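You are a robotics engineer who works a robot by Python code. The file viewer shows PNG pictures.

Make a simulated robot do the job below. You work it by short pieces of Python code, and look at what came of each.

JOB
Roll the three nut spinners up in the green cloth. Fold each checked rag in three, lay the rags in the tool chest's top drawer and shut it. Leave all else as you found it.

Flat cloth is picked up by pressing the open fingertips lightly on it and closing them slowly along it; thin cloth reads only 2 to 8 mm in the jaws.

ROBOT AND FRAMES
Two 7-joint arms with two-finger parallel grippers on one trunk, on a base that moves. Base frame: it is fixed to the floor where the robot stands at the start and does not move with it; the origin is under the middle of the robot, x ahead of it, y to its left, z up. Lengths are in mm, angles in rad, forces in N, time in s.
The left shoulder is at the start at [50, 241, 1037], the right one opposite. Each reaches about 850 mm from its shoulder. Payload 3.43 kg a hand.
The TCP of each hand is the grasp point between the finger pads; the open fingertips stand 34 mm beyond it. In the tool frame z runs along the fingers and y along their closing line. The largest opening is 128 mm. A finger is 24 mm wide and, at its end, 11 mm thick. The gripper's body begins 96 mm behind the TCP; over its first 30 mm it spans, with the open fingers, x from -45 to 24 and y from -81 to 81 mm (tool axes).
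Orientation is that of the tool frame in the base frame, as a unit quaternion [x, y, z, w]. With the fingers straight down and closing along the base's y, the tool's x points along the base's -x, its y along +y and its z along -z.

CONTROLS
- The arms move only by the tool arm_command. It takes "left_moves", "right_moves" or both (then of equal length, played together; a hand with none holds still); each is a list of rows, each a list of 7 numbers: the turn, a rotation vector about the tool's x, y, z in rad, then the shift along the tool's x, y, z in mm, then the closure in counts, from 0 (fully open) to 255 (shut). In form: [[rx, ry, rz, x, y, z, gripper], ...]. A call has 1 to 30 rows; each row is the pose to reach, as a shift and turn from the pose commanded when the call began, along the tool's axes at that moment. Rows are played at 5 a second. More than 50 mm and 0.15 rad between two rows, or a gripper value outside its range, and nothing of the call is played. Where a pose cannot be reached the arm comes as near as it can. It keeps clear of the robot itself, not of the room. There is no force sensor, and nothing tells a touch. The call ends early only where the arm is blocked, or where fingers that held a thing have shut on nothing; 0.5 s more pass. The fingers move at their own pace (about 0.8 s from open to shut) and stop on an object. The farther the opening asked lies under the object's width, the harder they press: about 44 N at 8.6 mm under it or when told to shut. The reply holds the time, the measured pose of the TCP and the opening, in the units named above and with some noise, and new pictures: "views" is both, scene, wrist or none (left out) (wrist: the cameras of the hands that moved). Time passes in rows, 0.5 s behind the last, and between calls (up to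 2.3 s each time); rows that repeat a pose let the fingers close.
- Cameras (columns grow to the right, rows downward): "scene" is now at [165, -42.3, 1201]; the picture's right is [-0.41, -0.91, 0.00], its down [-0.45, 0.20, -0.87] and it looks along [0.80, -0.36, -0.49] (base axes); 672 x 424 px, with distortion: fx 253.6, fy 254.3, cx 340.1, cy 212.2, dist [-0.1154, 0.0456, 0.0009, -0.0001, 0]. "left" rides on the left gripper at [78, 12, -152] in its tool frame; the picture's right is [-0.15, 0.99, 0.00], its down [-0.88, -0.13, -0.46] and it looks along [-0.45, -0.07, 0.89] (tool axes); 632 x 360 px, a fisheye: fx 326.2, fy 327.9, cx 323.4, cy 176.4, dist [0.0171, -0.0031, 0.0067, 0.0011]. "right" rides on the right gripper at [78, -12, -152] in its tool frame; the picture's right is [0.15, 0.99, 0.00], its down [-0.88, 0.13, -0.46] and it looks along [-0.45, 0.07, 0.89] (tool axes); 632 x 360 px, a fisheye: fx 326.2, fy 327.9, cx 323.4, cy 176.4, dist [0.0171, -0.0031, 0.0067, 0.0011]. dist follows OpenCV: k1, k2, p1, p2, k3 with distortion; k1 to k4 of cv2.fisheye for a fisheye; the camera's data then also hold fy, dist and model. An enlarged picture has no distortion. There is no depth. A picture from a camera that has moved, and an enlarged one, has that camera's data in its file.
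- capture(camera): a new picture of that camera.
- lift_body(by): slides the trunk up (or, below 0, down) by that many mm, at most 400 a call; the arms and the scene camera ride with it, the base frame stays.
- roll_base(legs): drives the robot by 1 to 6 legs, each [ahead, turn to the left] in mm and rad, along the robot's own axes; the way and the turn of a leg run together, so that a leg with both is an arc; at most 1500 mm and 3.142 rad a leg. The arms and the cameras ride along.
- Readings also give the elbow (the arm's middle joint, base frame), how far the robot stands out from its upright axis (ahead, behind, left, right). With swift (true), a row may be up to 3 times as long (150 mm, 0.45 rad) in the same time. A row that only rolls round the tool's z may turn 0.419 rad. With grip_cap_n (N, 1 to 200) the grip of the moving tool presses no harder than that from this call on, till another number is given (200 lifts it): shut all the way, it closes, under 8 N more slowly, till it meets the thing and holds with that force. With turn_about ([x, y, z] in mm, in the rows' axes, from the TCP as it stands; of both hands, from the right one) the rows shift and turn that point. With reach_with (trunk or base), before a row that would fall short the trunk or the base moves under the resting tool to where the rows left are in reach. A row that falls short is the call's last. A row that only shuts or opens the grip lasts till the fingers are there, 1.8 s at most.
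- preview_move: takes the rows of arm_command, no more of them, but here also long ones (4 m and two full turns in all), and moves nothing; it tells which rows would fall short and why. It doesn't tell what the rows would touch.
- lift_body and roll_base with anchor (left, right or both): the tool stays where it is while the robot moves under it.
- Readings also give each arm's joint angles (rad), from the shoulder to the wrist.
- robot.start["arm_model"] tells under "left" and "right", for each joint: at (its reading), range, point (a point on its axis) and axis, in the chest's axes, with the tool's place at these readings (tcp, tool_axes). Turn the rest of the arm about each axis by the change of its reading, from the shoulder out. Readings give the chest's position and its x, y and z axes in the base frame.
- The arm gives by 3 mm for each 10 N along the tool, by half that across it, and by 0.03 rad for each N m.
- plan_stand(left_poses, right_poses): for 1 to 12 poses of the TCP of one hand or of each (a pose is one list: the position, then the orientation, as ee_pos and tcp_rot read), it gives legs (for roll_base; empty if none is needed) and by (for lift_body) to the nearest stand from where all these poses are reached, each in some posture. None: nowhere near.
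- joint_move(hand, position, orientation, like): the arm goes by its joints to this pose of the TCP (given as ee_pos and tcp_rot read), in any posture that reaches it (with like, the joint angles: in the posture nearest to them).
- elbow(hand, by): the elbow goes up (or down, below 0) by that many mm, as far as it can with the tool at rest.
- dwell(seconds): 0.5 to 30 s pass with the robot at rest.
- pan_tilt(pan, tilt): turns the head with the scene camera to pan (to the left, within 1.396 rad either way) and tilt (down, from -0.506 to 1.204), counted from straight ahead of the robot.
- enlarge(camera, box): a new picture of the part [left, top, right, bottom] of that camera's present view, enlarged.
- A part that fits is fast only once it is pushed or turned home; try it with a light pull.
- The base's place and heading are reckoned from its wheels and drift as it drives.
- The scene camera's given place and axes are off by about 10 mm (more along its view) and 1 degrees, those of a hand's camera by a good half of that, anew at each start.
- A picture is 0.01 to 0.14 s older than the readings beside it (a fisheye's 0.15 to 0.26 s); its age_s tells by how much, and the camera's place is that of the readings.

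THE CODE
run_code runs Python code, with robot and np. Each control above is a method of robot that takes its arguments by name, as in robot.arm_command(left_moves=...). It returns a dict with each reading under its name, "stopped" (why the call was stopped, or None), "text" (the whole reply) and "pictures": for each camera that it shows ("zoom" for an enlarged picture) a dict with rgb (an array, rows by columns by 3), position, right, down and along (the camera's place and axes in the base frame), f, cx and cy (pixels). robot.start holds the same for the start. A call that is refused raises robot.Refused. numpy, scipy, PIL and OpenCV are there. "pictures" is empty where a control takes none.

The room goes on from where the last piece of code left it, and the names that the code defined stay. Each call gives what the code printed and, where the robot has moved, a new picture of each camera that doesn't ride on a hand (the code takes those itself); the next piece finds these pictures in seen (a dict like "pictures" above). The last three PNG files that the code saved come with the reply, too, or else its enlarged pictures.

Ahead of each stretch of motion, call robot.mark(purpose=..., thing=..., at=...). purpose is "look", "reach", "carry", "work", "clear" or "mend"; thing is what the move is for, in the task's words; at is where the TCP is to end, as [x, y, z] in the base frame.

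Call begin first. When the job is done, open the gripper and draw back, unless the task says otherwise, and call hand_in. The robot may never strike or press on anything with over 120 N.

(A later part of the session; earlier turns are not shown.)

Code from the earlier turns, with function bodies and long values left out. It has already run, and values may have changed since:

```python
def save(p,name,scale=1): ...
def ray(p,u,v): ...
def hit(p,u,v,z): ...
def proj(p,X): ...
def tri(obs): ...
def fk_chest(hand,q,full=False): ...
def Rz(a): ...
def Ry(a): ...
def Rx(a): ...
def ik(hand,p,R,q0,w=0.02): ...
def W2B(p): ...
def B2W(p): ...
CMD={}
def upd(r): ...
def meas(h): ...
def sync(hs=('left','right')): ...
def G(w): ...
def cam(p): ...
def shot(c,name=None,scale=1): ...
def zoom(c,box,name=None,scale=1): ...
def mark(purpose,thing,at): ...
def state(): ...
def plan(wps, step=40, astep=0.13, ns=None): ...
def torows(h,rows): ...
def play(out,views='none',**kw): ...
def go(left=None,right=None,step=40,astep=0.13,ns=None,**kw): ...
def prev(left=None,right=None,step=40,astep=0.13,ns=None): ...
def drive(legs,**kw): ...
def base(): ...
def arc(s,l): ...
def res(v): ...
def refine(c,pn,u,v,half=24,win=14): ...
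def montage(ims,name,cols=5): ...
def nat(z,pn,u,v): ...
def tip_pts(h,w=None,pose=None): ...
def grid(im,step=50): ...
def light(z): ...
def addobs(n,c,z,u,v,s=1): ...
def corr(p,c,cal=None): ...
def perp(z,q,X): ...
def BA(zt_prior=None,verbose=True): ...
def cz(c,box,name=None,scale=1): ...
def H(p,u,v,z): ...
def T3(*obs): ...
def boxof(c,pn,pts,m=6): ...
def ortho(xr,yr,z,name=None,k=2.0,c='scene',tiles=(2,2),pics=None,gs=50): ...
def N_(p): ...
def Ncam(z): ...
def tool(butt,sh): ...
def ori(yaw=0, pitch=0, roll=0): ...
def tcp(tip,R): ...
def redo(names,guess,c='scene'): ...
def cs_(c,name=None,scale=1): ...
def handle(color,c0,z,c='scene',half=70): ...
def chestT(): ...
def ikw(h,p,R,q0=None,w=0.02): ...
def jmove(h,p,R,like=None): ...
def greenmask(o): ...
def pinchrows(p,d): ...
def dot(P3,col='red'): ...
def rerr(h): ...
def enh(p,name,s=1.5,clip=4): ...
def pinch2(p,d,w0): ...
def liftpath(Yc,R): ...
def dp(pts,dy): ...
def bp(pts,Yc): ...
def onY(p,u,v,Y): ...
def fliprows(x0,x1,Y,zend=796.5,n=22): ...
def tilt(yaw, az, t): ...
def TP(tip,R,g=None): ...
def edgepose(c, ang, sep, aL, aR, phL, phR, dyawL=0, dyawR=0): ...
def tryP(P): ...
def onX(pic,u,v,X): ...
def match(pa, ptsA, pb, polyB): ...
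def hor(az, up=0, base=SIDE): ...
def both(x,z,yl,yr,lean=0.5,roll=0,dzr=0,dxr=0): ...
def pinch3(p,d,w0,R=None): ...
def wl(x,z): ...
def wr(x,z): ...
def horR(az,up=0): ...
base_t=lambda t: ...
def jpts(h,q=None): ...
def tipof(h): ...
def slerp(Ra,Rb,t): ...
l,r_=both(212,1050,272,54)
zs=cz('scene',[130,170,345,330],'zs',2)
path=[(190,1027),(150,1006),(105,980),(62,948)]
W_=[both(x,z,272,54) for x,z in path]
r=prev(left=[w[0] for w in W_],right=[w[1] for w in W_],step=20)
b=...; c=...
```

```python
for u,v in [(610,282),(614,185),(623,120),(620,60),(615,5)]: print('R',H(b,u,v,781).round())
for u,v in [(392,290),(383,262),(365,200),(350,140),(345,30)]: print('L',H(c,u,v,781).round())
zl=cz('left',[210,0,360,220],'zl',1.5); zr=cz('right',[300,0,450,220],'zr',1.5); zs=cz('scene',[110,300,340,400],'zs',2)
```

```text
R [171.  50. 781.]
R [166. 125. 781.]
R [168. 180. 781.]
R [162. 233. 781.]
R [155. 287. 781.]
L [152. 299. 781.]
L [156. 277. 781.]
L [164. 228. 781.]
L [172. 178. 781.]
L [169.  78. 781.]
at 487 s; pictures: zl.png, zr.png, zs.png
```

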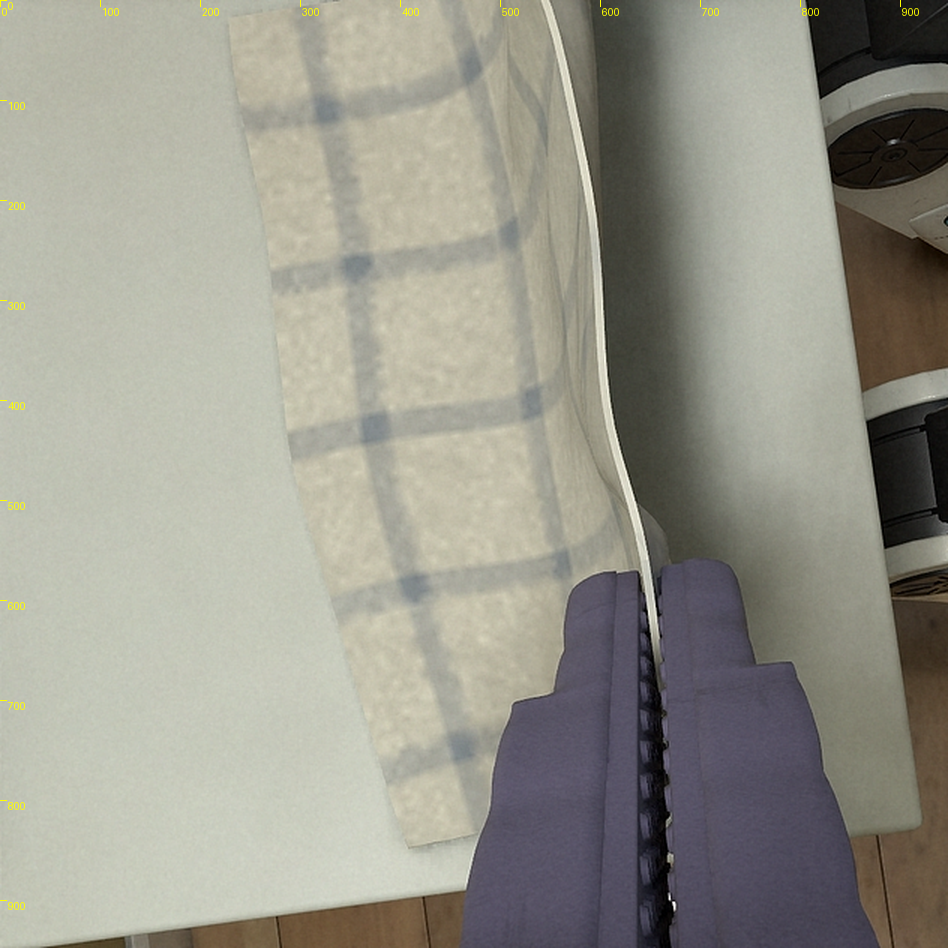

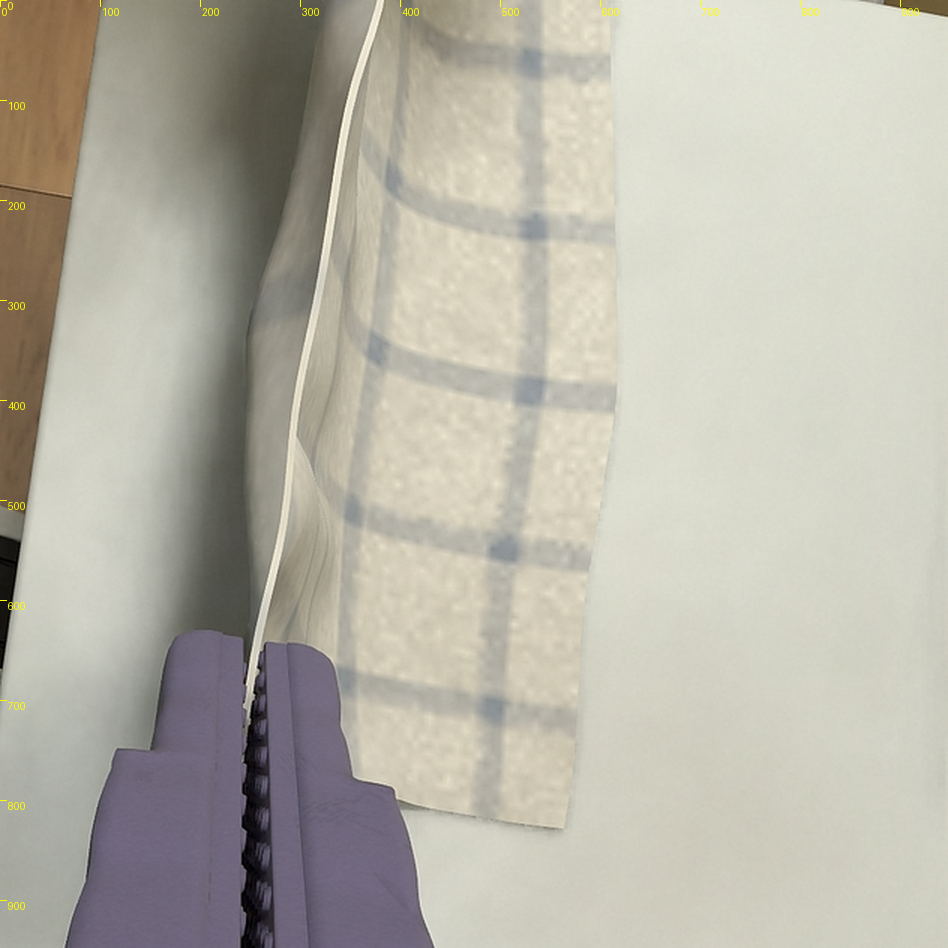

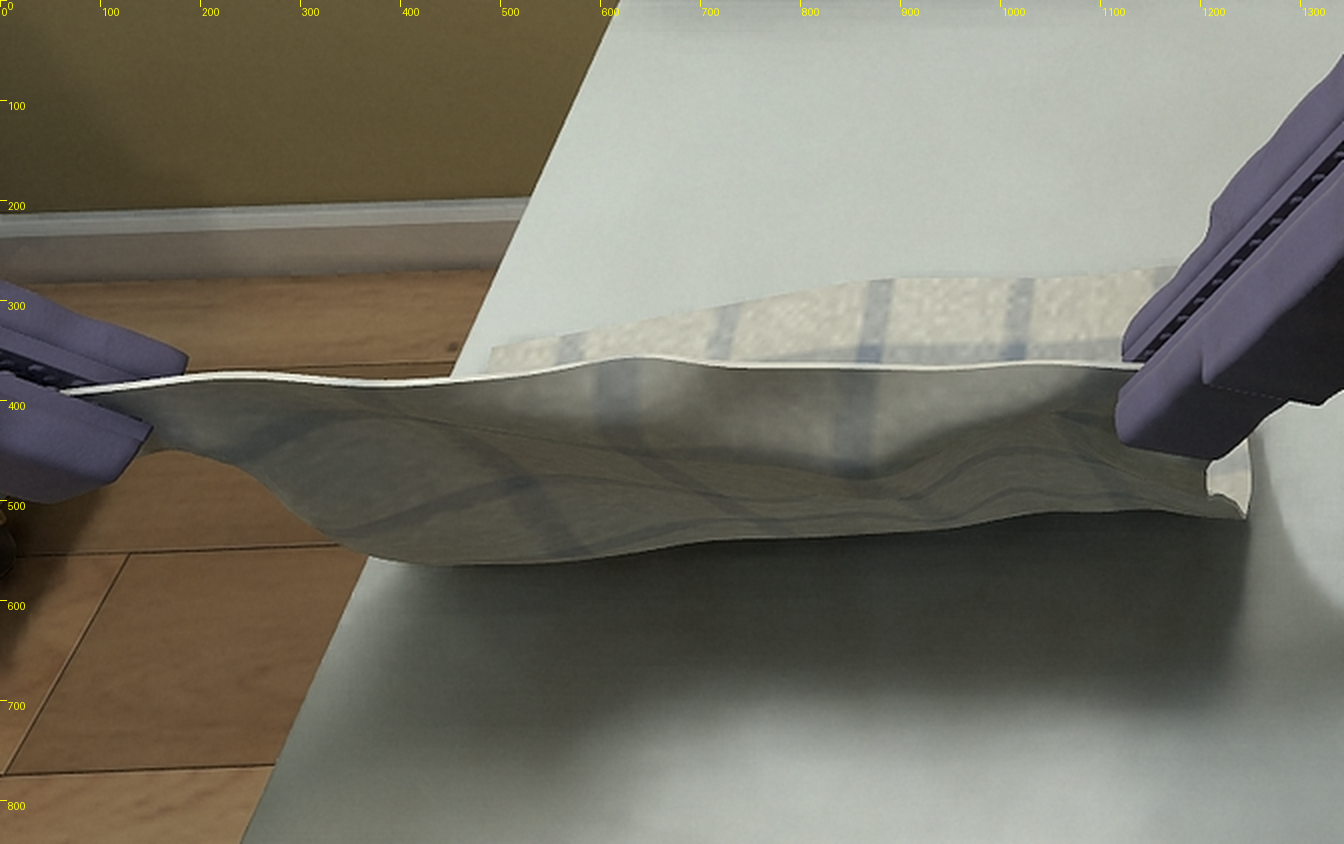

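```python
path=[(98,943,273,55,2,0),(145,921,275,57,7,-0.1),(176,874,278,60,12,-0.2)]
W_=[both(x,z,yl,yr,0.5,ro,0,dx) for x,z,yl,yr,dx,ro in path]
r=prev(left=[w[0] for w in W_],right=[w[1] for w in W_],step=18)
if 'every row' in r['text']:
    mark('work','white checked rag, lay the second third',W_[-1][1][0])
    go(left=[w[0] for w in W_],right=[w[1] for w in W_],step=18); state()
    zl=cz('left',[230,0,440,220],'zl',1.5); zr=cz('right',[220,0,430,220],'zr',1.5); zs=cz('scene',[130,255,350,390],'zs',2)
```

```text
11 rows: every row is in reach
NOTE ["left joints allow a turn about the tool's z of: [1.92, -4.189]", "right joints allow a turn about the tool's z of: [4.189, -2.618]"]
left [181.04 294.22 904.7 ] cmd-d [-0.89 -0.08  1.46] rot err 0.003 w 1.9 q [2.025, 1.182, -2.14, 1.733, -0.887, 1.349, -1.134] elb [ -48.  531. 1155.]
right [193.22  44.13 904.3 ] cmd-d [-0.71  0.43  1.06] rot err 0.006 w 1.9 q [2.114, 0.237, -2.288, 1.667, -0.414, 0.744, -0.84] elb [  93. -291. 1253.]
robot [-227.31    7.09] hd -0.004 chest [-224.63    9.38 1106.9 ] t 489.3 stopped None
at 489 s; pictures: scene, zl.png, zr.png, zs.png
```

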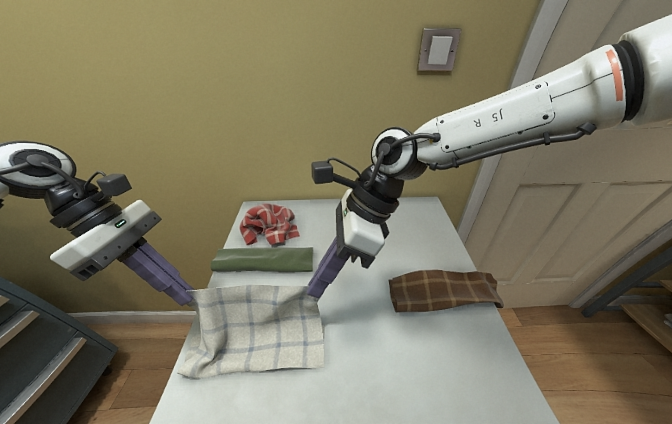

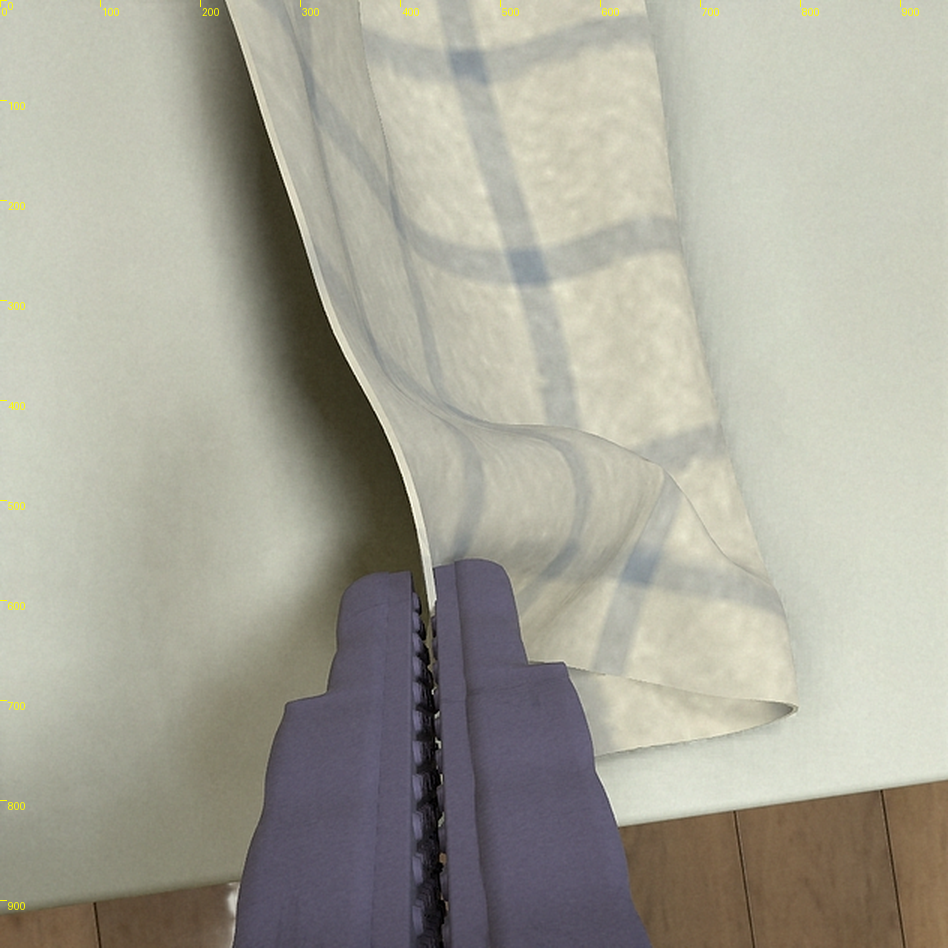

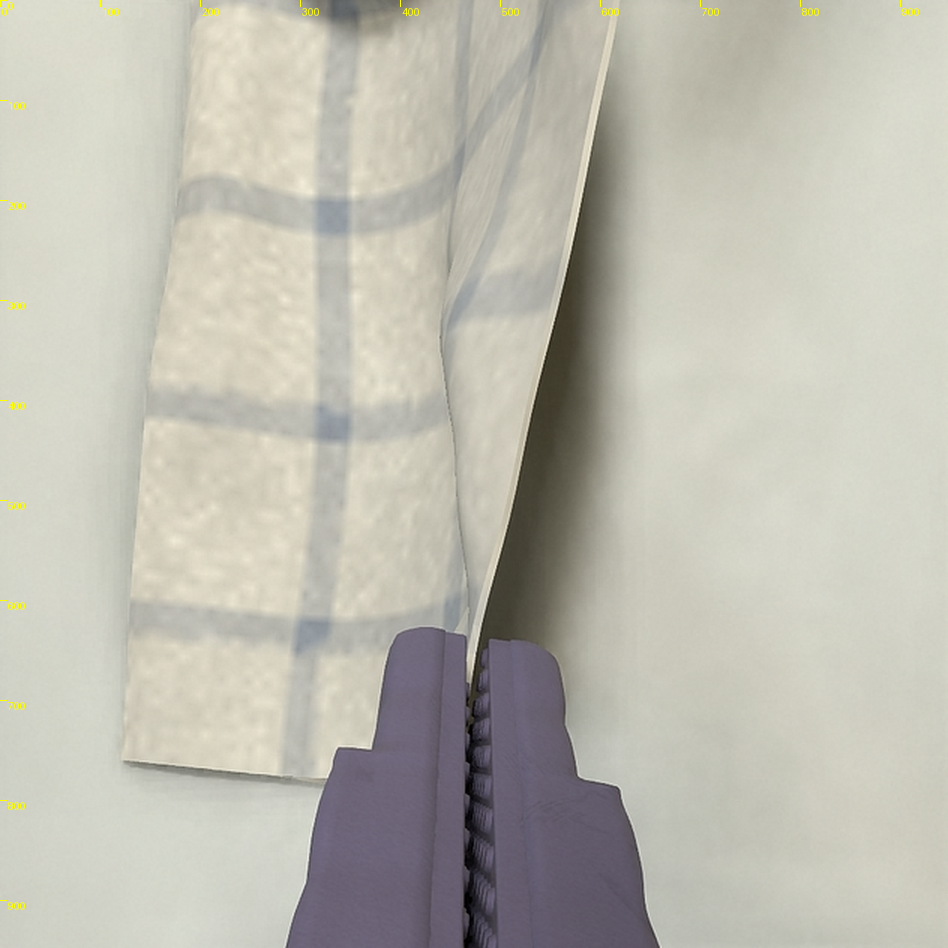

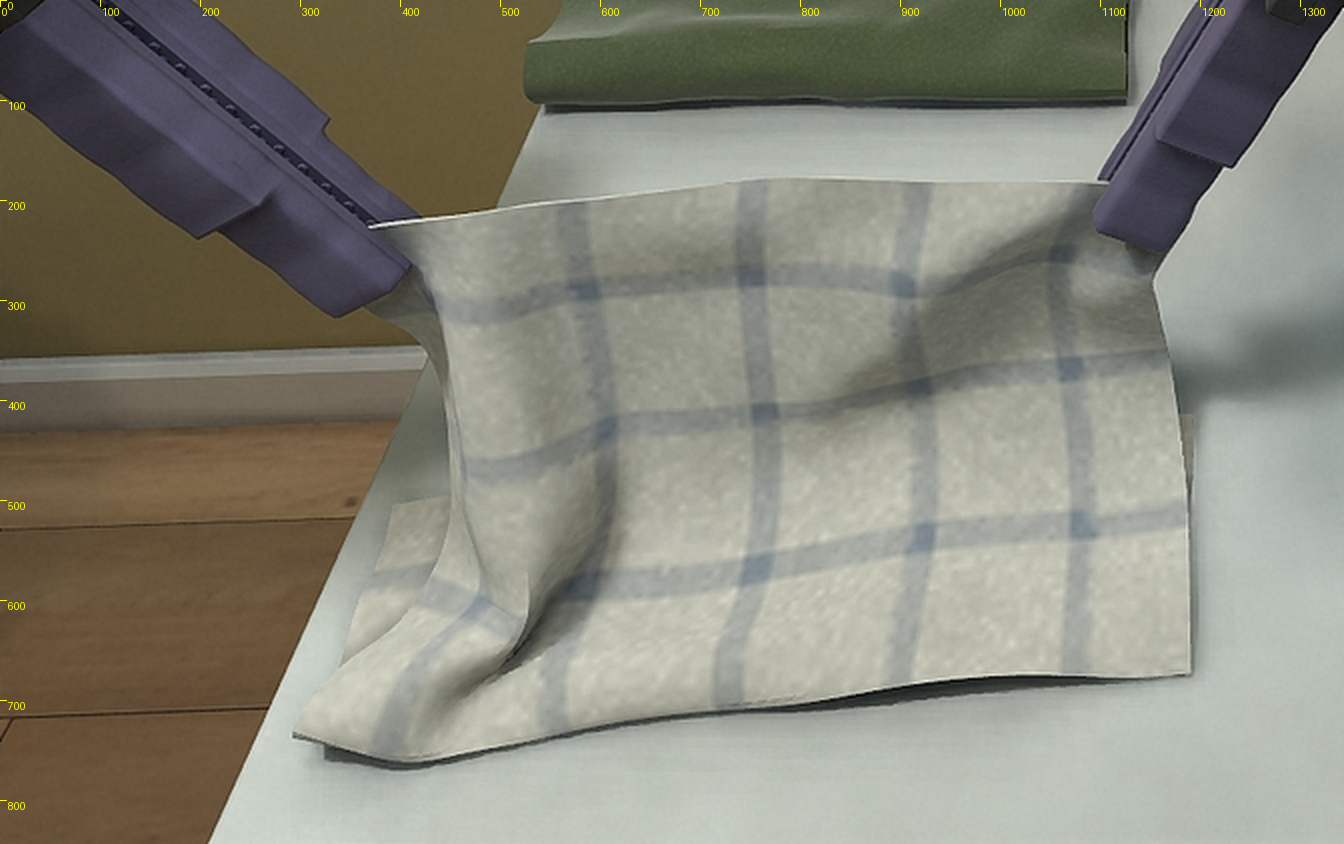

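```python
for u,v in [(1192,675),(1070,675),(900,683),(730,708),(555,738),(400,762),(293,736)]: print('apex',H(zs,u,v,786).round())
print('hem',H(zs,392,503,781).round(),H(zs,1192,416,781).round())
print('L apex',H(zl,795,710,786).round(),'R apex',H(zr,123,760,786).round())
print('stripe3 R',T3((zs,1082,523),(zr,313,632)),T3((zs,923,537),(zr,333,423)),T3((zs,757,568),(zr,333,215)))
print('L',T3((zs,478,607),(zl,640,572)))
```

```text
apex [ 95.  44. 786.]
apex [ 96.  80. 786.]
apex [ 95. 129. 786.]
apex [ 91. 177. 786.]
apex [ 85. 224. 786.]
apex [ 81. 266. 786.]
apex [ 88. 299. 786.]
hem [154. 302. 781.] [174.  46. 781.]
L apex [ 78. 294. 786.] R apex [ 97.  47. 786.]
stripe3 R (array([137.93,  80.69, 786.99]), [1.2, 1.2]) (array([135.64, 129.65, 786.98]), [1.0, 1.0]) (array([128.52, 178.9 , 786.59]), [0.7, 0.7])
L (array([115.51, 256.88, 794.88]), [2.2, 2.2])
at 489 s; pictures: none, as the robot has not moved
```

```python
l=TP((205,287,881),Ry(0.45)@ori(np.pi/2,-0.28)); r_=TP((208,69,877),Ry(0.3)@ori(-np.pi/2,-0.55))
r=prev(left=[l],right=[r_],step=12,astep=0.08)
if 'every row' in r['text']:
    mark('work','white checked rag, straighten the second third',r_[0])
    go(left=[l],right=[r_],step=12,astep=0.08); state()
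    zl=cz('left',[230,0,440,220],'zl',1.5); zs=cz('scene',[130,255,350,390],'zs',2)
```

```text
5 rows: every row is in reach
NOTE ["left joints allow a turn about the tool's z of: [1.92, -4.189]", "right joints allow a turn about the tool's z of: [4.189, -2.443]"]
left [218.1  296.58 911.3 ] cmd-d [-1.12  0.19  0.88] rot err 0.004 w 1.9 q [1.939, 0.815, -2.149, 1.34, -0.817, 1.637, -1.126] elb [  41.  464. 1178.]
right [216.49  51.39 905.8 ] cmd-d [-0.07  0.16  1.11] rot err 0.004 w 1.9 q [1.993, 0.232, -2.229, 1.471, -0.353, 0.904, -0.902] elb [ 108. -289. 1221.]
robot [-227.31    7.09] hd -0.004 chest [-224.43    9.4  1106.9 ] t 490.8 stopped None
at 491 s; pictures: scene, zl.png, zs.png
```

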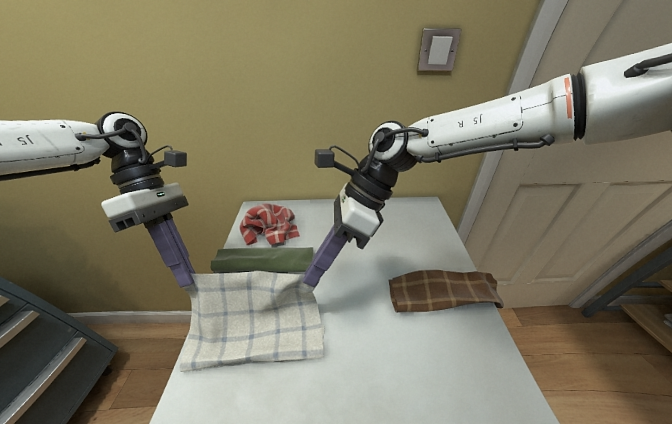

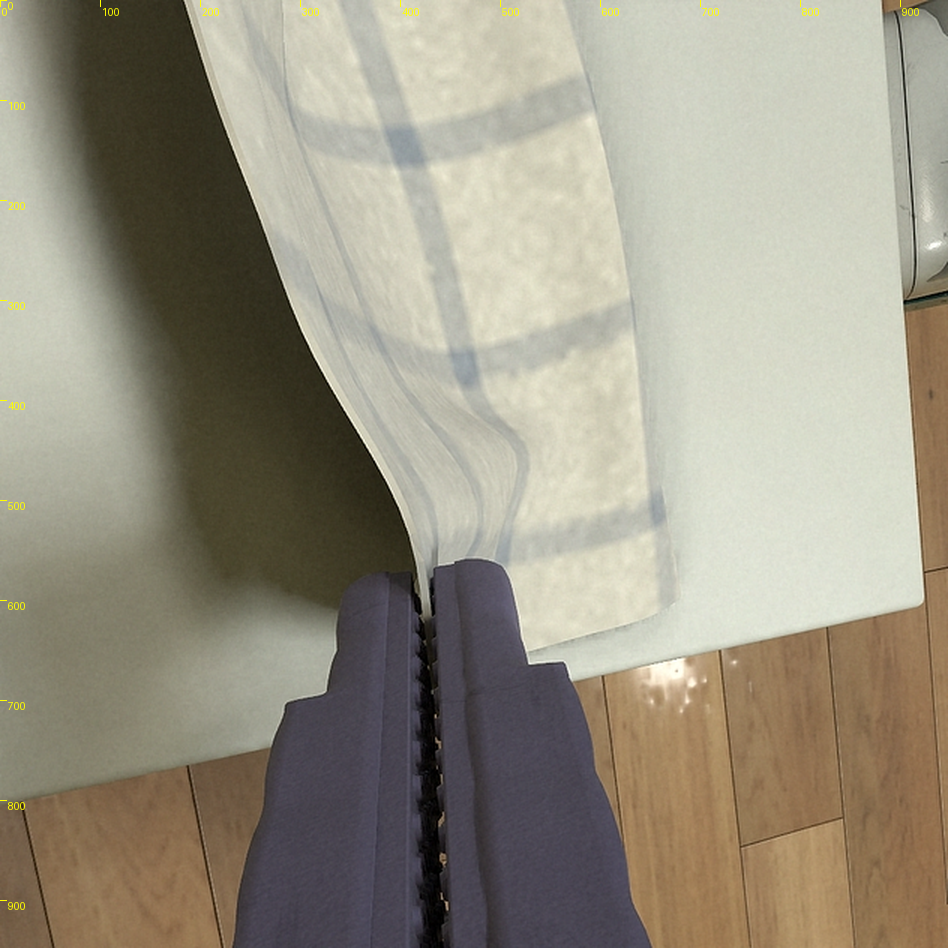

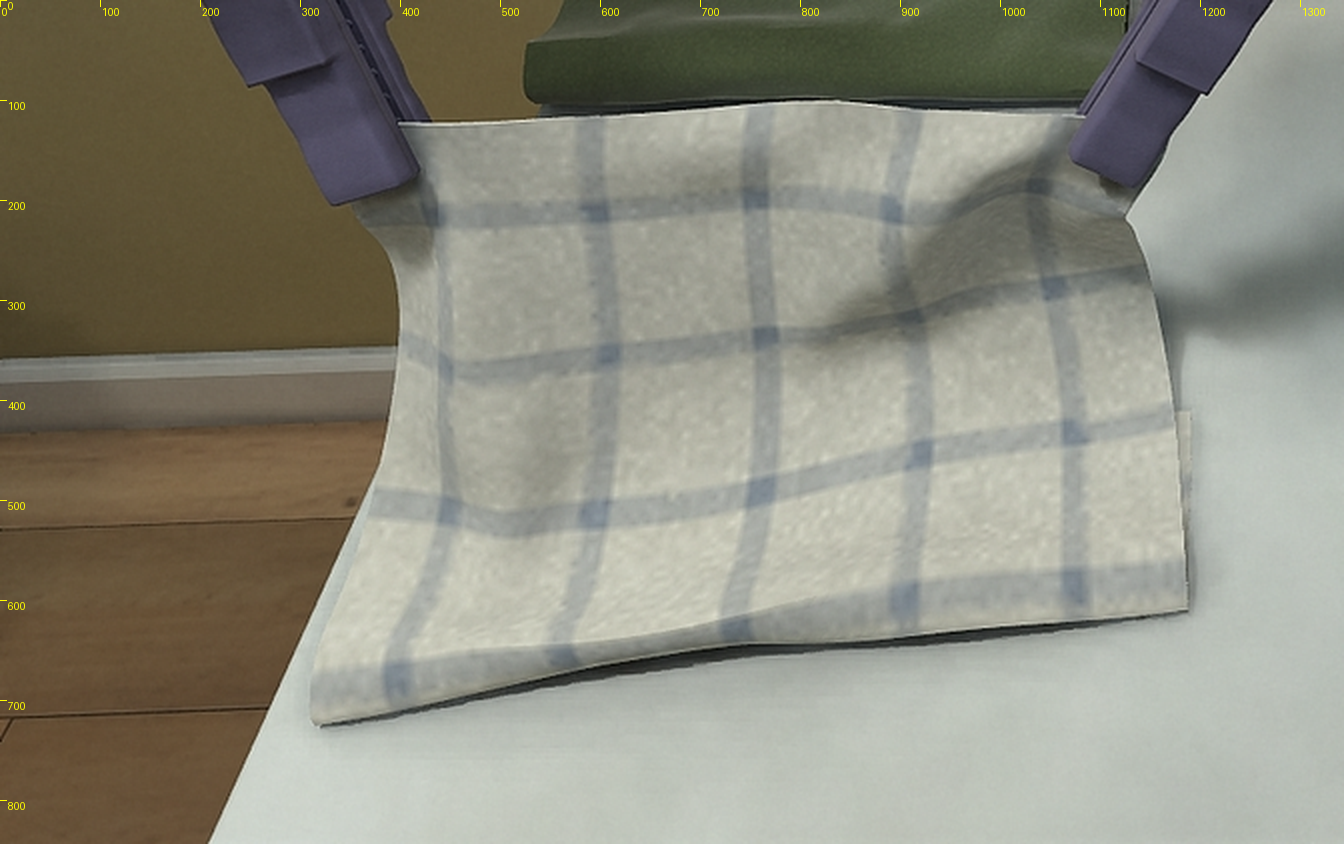

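```python
for u,v in [(1188,610),(1070,620),(900,632),(730,645),(555,678),(400,710),(318,725)]: print('apex',H(zs,u,v,784).round())
print('hem',H(zs,1190,412,781).round()); print('L apex',H(zl,675,603,784).round())
```

```text
apex [113.  46. 784.]
apex [111.  81. 784.]
apex [110. 132. 784.]
apex [108. 182. 784.]
apex [101. 231. 784.]
apex [ 94. 272. 784.]
apex [ 91. 294. 784.]
hem [175.  47. 781.]
L apex [ 93. 301. 784.]
at 491 s; pictures: none, as the robot has not moved
```

```python
def both2(x,z,yl,yr,ll,lr,roll=0,dxl=0,dzl=0):
    return TP((x+dxl,yl,z+dzl),Ry(-roll)@ori(np.pi/2,-ll)),TP((x,yr,z),Ry(-roll)@ori(-np.pi/2,-lr))
def run2(W_,purpose,thing,step=18,astep=0.1,extra=None,**kw):
    L=[w[0] for w in W_]; R_=[w[1] for w in W_]
    r=prev(left=L,right=R_,step=step,astep=astep)
    if 'every row' in r['text']:
        mark(purpose,thing,R_[-1][0]); go(left=L,right=R_,step=step,astep=astep,**kw); state(); return True
W_=[both2(165,922,283,65,0.28,0.5,-0.2,-10),both2(118,953,280,62,0.28,0.5,0,-14),both2(84,940,277,59,0.28,0.5,0.05,-15),
    both2(118,922,278,60,0.28,0.5,-0.05,-15),both2(155,892,280,62,0.28,0.5,-0.15,-15),both2(180,860,282,64,0.28,0.5,-0.15,-15)]
if run2(W_,'mend','white checked rag, equal thirds',step=22):
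    zl=cz('left',[230,0,440,220],'zl',1.5); zr=cz('right',[220,0,430,220],'zr',1.5); zs=cz('scene',[130,255,350,390],'zs',2)
```

```text
16 rows: every row is in reach
NOTE ["left joints allow a turn about the tool's z of: [2.094, -4.014]", "right joints allow a turn about the tool's z of: [4.189, -2.618]"]
left [169.18 291.27 893.7 ] cmd-d [-0.7  -0.13  1.39] rot err 0.003 w 1.9 q [2.051, 1.145, -2.128, 1.88, -1.1, 1.356, -0.941] elb [ -41.  525. 1164.]
right [184.27  47.01 889.6 ] cmd-d [-0.19 -0.69  0.1 ] rot err 0.002 w 1.9 q [2.124, 0.223, -2.314, 1.737, -0.45, 0.639, -0.822] elb [  91. -287. 1256.]
robot [-227.31    7.09] hd -0.004 chest [-224.62    9.28 1107.  ] t 494.6 stopped None
at 495 s; pictures: scene, zl.png, zr.png, zs.png
```

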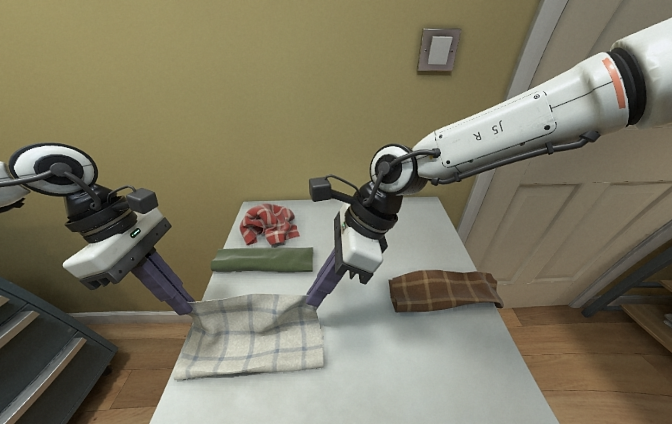

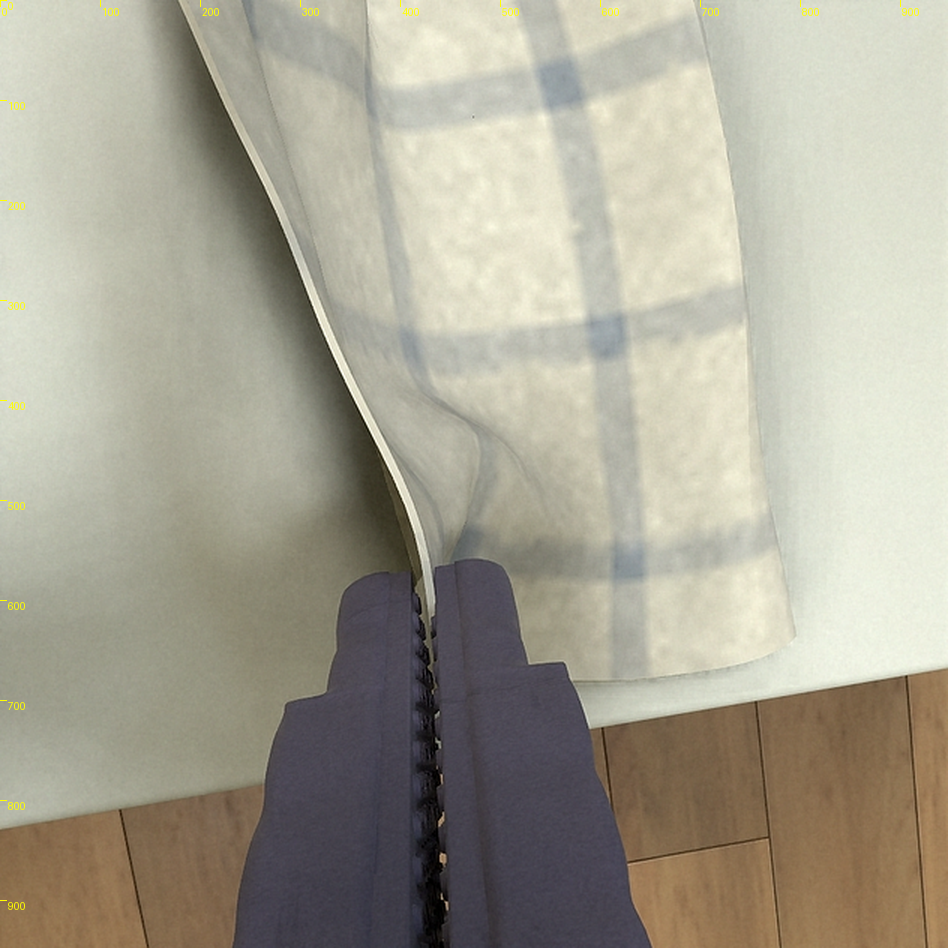

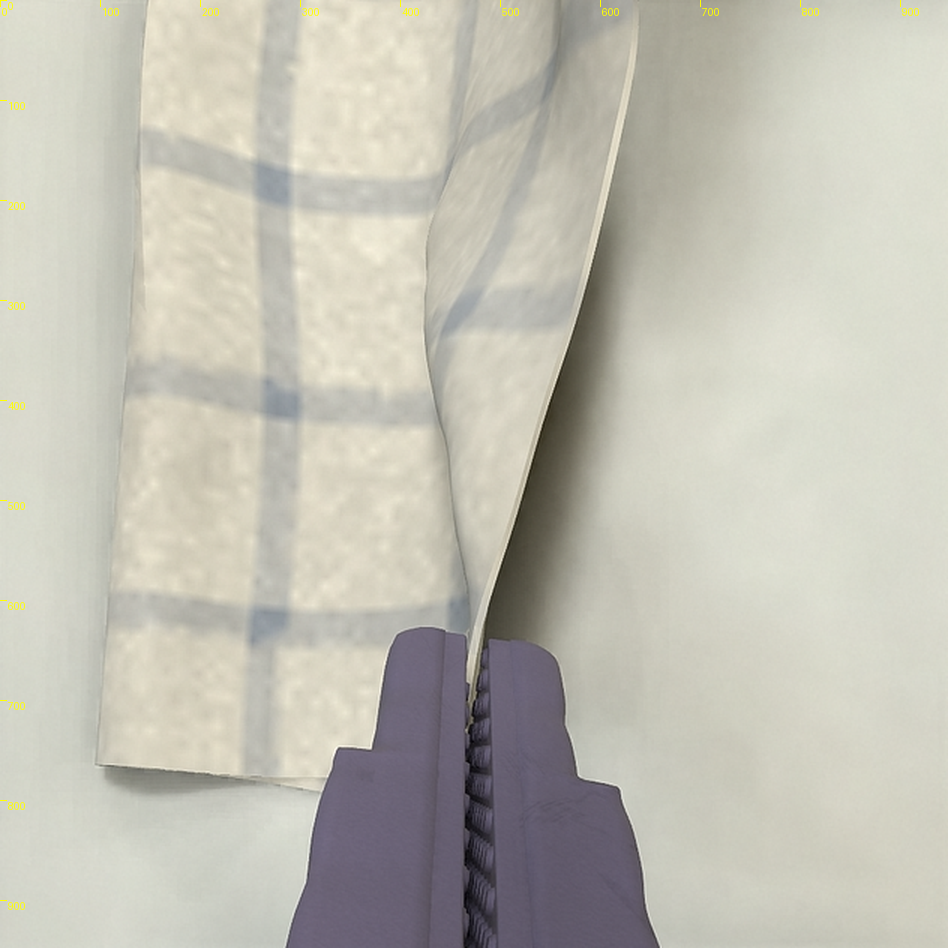

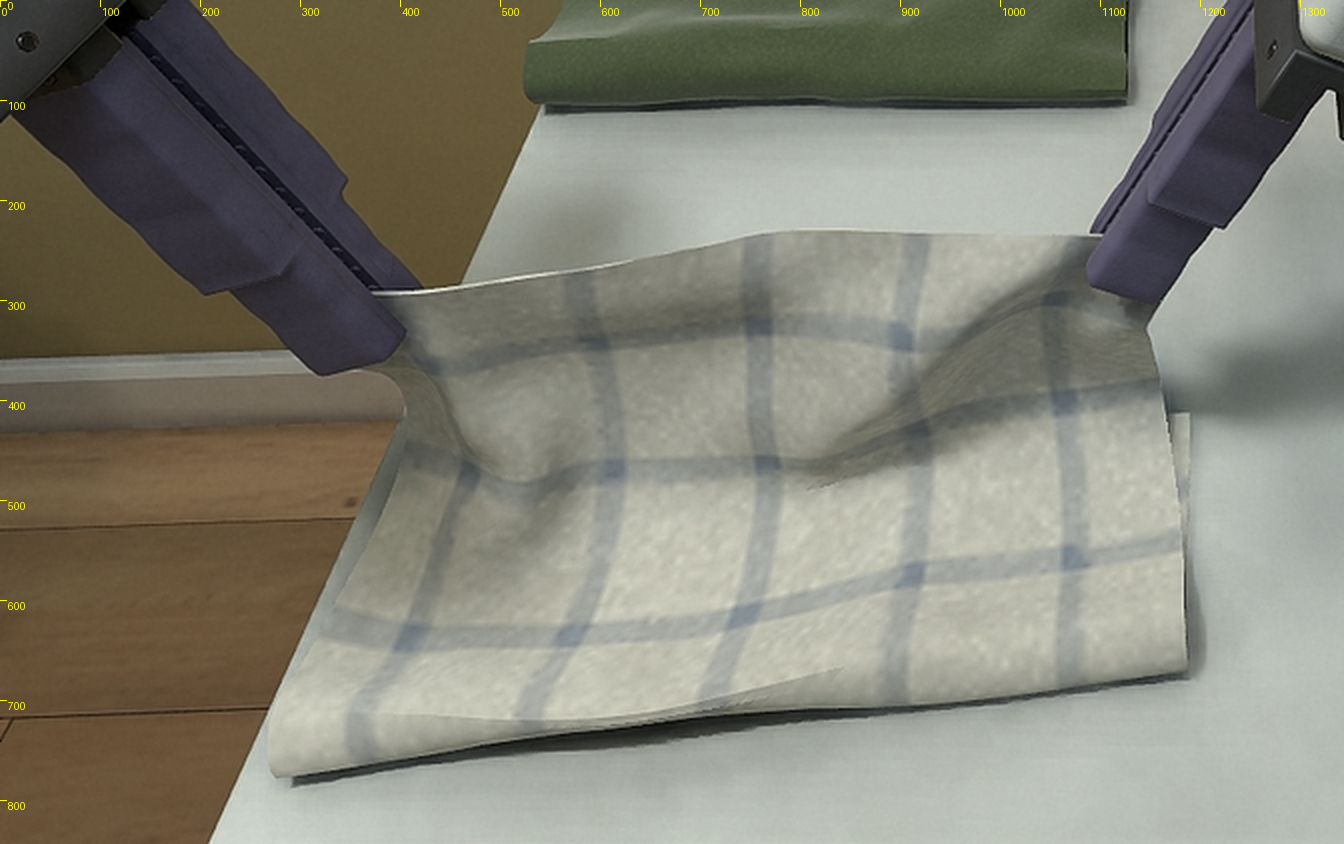

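```python
for u,v in [(1187,674),(1070,685),(900,704),(710,712),(530,730),(360,762),(275,775)]: print('apex',H(zs,u,v,785).round())
print('hem',H(zs,1190,413,781).round()); print('L apex',H(zl,795,635,786).round(),'R apex',H(zr,97,765,786).round())
print('stripe3',T3((zs,1073,558),(zr,268,625)),T3((zs,912,575),(zr,282,400)),T3((zs,410,638),(zl,628,562)),T3((zs,570,635),(zl,607,337)),T3((zs,742,615),(zl,560,82)))
```

```text
apex [ 95.  46. 785.]
apex [ 94.  80. 785.]
apex [ 90. 128. 785.]
apex [ 90. 182. 785.]
apex [ 88. 233. 785.]
apex [ 81. 277. 785.]
apex [ 79. 300. 785.]
hem [175.  47. 781.]
L apex [ 76. 301. 786.] R apex [ 94.  48. 786.]
stripe3 (array([127.85,  82.28, 786.54]), [0.7, 0.7]) (array([124.16, 130.91, 788.25]), [1.0, 1.0]) (array([112.23, 278.42, 784.9 ]), [1.4, 1.4]) (array([111.27, 231.07, 784.65]), [1.5, 1.5]) (array([114.93, 180.86, 784.78]), [1.3, 1.3])
at 495 s; pictures: none, as the robot has not moved
```

```python
W_=[both2(174,848,282,64,0.28,0.5,0.05,-15),both2(150,839,281,63,0.3,0.5,0.35,-15),both2(126,820,280,62,0.33,0.48,0.58,-16),both2(111,800,280,62,0.35,0.45,0.68,-16)]
if run2(W_,'work','white checked rag, fold the last third',step=14):
    zl=cz('left',[200,0,420,220],'zl',1.5); zr=cz('right',[240,0,460,220],'zr',1.5); zs=cz('scene',[130,275,350,410],'zs',2)
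```

```text
12 rows: left hand would fall short: row 8, 9, 10, 11, 12 (row 8: joint 4 at its end (1 is at the shoulder); short by 14.0 mm and 0.07 rad; the last pose is in reach with the trunk moved by 50.0 mm; with reach_with the robot looks for a place from which the rows are in reach)
at 495 s; pictures: scene
```

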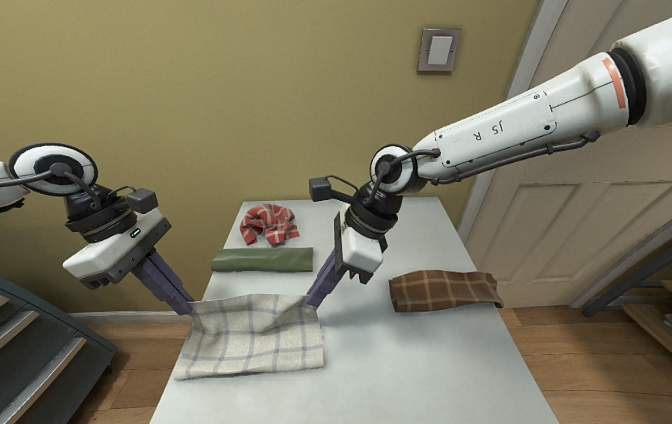

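```python
def both3(x,z,yl,yr,ll,lr,rl,rr,dxl=0,dzl=0):
    return TP((x+dxl,yl,z+dzl),Ry(-rl)@ori(np.pi/2,-ll)),TP((x,yr,z),Ry(-rr)@ori(-np.pi/2,-lr))
W_=[both3(174,848,282,64,0.28,0.5,0.03,0.05,-15),both3(150,839,281,63,0.33,0.5,0.25,0.35,-15),both3(126,820,280,62,0.4,0.48,0.42,0.55,-16),both3(111,800,280,62,0.45,0.45,0.5,0.65,-17)]
if run2(W_,'work','white checked rag, fold the last third',step=14):
    zl=cz('left',[200,0,420,220],'zl',1.5); zr=cz('right',[240,0,460,220],'zr',1.5); zs=cz('scene',[130,275,350,410],'zs',2)
```

```text
11 rows: every row is in reach
NOTE ["left joints allow a turn about the tool's z of: [1.745, -4.363]", "right joints allow a turn about the tool's z of: [2.618, -0.873]"]
left [ 77.93 295.7  828.6 ] cmd-d [-1.39  0.91  1.73] rot err 0.003 w 1.9 q [1.831, 2.019, -2.199, 2.505, -1.756, 0.801, -1.227] elb [-285.  537. 1064.]
right [ 91.79  46.79 825.3 ] cmd-d [-0.68 -0.42  0.93] rot err 0.004 w 1.9 q [1.559, 0.225, -2.065, 2.428, -2.758, 1.368, 0.75] elb [ 130. -285. 1093.]
robot [-227.31    7.09] hd -0.004 chest [-224.54    9.49 1106.2 ] t 498.4 stopped None
at 498 s; pictures: scene, zl.png, zr.png, zs.png
```

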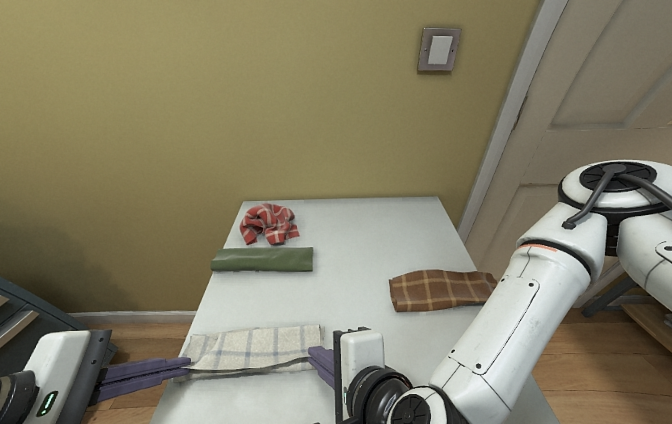

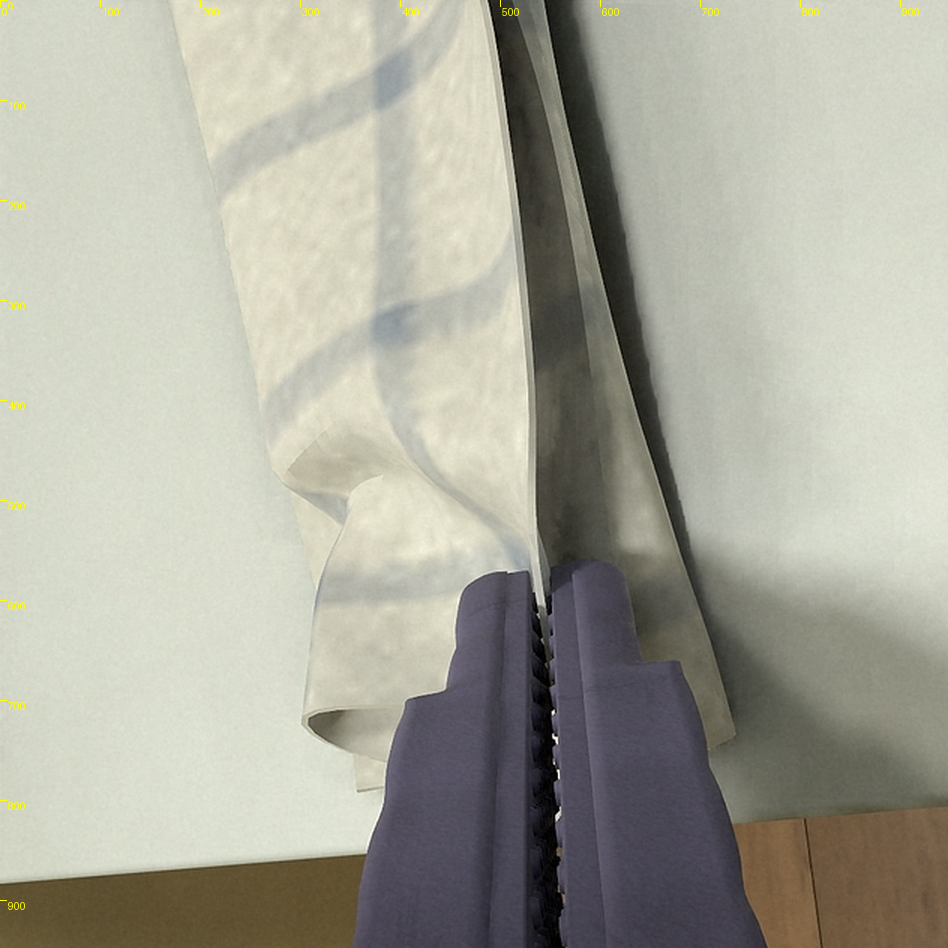

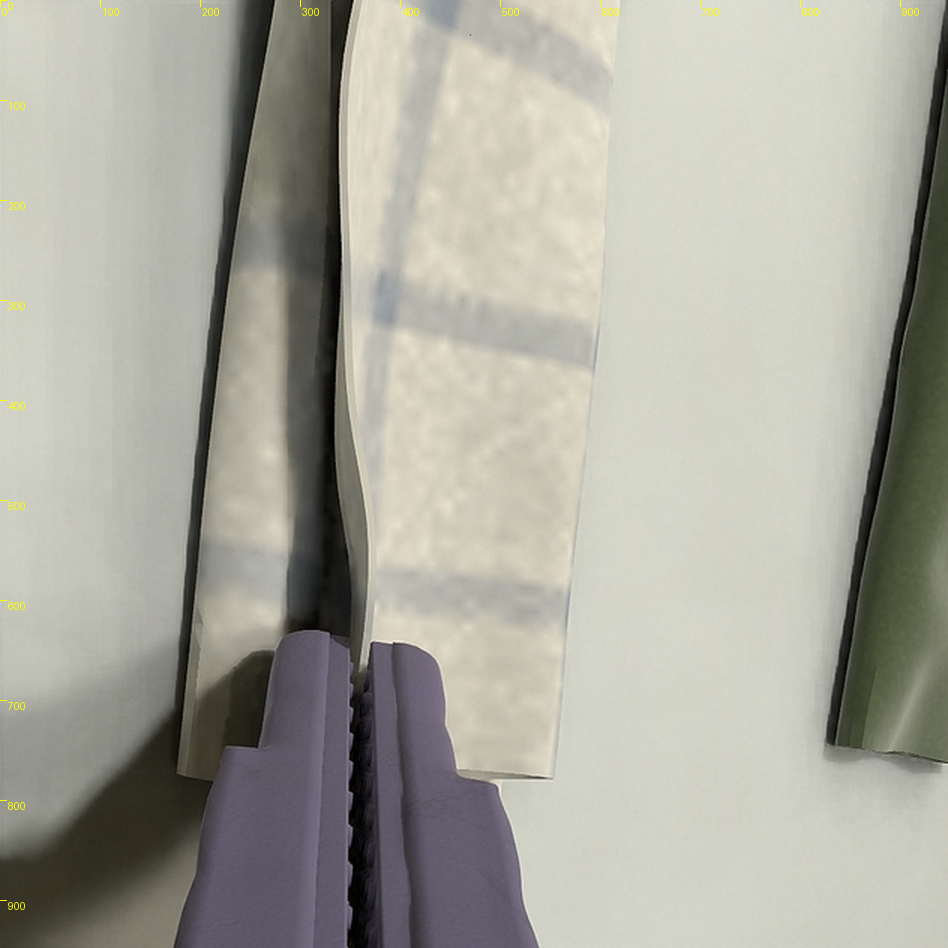

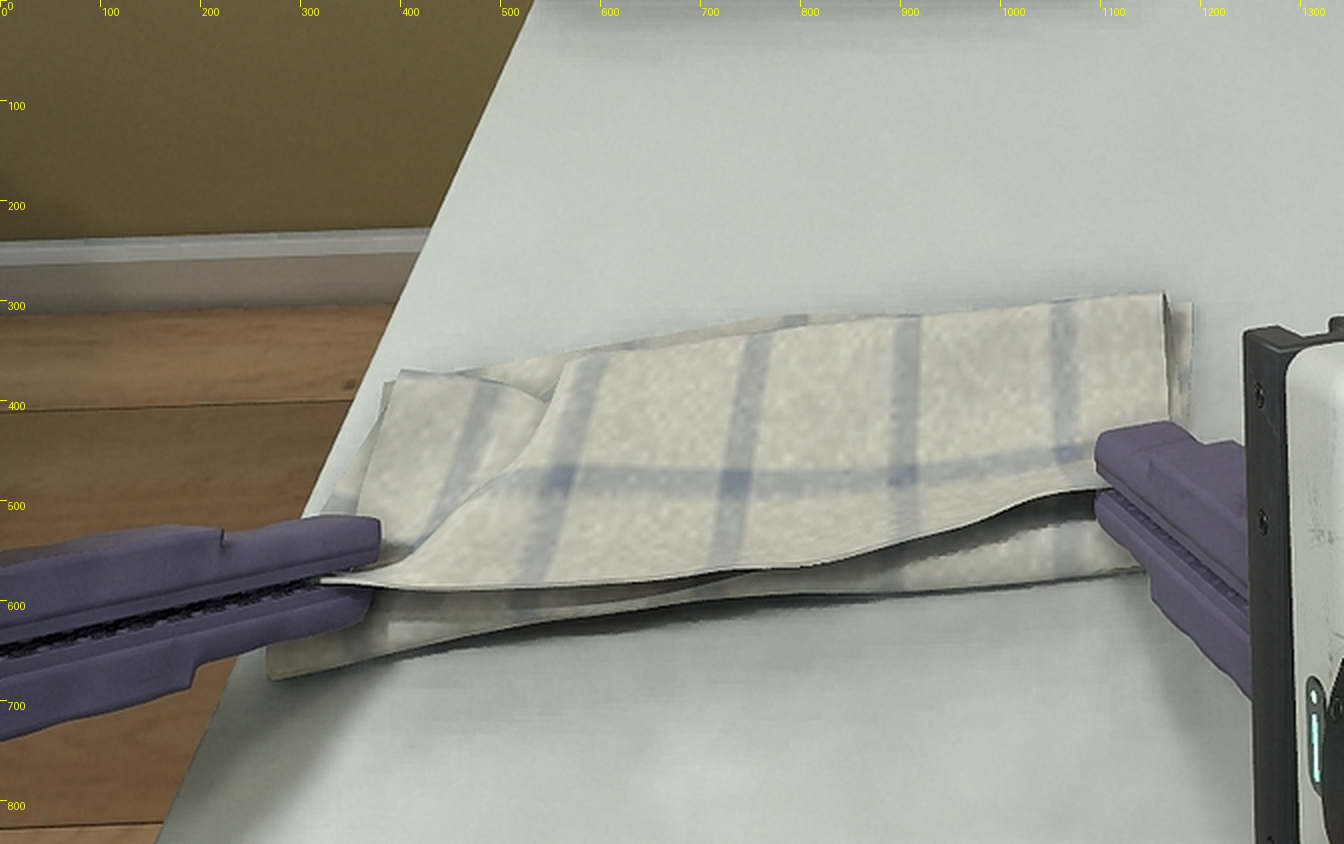

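```python
tl,tr=tipof('left'),tipof('right'); Rl,Rr=CMD['left'][1],CMD['right'][1]
L=[TP(tl+[-1,2,3],Rl,G(16)),TP(tl+[-4,24,14],Ry(-0.47)@ori(np.pi/2,-0.45),G(18)),TP((110,325,860),Ry(-0.2)@ori(np.pi/2,-0.3),G(30))]
R_=[TP(tr+[-1,0,4],Rr,G(16)),TP(tr+[-7,-22,15],Rr,G(18)),TP((135,18,815),ori(-np.pi/2+0.07,-0.12),G(52))]
r=prev(left=L,right=R_,step=25,astep=0.12)
if 'every row' in r['text']:
    mark('clear','white checked rag',R_[-1][0])
    go(left=L[:1],right=R_[:1],ns=[2]); go(left=L[1:],right=R_[1:],step=22,astep=0.12); state()
    zl=cz('left',[130,0,420,220],'zl',1.5); zr=cz('right',[200,0,460,220],'zr',1.5); zs=cz('scene',[130,275,350,410],'zs',2)
```

```text
9 rows: every row is in reach
NOTE ["left joints allow a turn about the tool's z of: [1.745, -4.363]", "right joints allow a turn about the tool's z of: [2.793, -0.698]"]
NOTE ["left joints allow a turn about the tool's z of: [1.92, -4.014]", "right joints allow a turn about the tool's z of: [3.84, -2.967]"]
left [103.39 334.86 893.5 ] cmd-d [-0.15 -0.19  1.67] rot err 0.006 w 30.8 q [1.876, 1.719, -1.815, 2.325, -1.429, 1.316, -1.0] elb [-197.  559. 1093.]
right [135.03  14.11 850.1 ] cmd-d [-0.26  0.17  1.34] rot err 0.005 w 52.1 q [1.761, 0.3, -1.834, 1.927, -1.459, 1.192, -0.058] elb [ 122. -306. 1158.]
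robot [-227.31    7.09] hd -0.004 chest [-224.42    9.3  1105.7 ] t 501.5 stopped None
at 502 s; pictures: scene, zl.png, zr.png, zs.png
```

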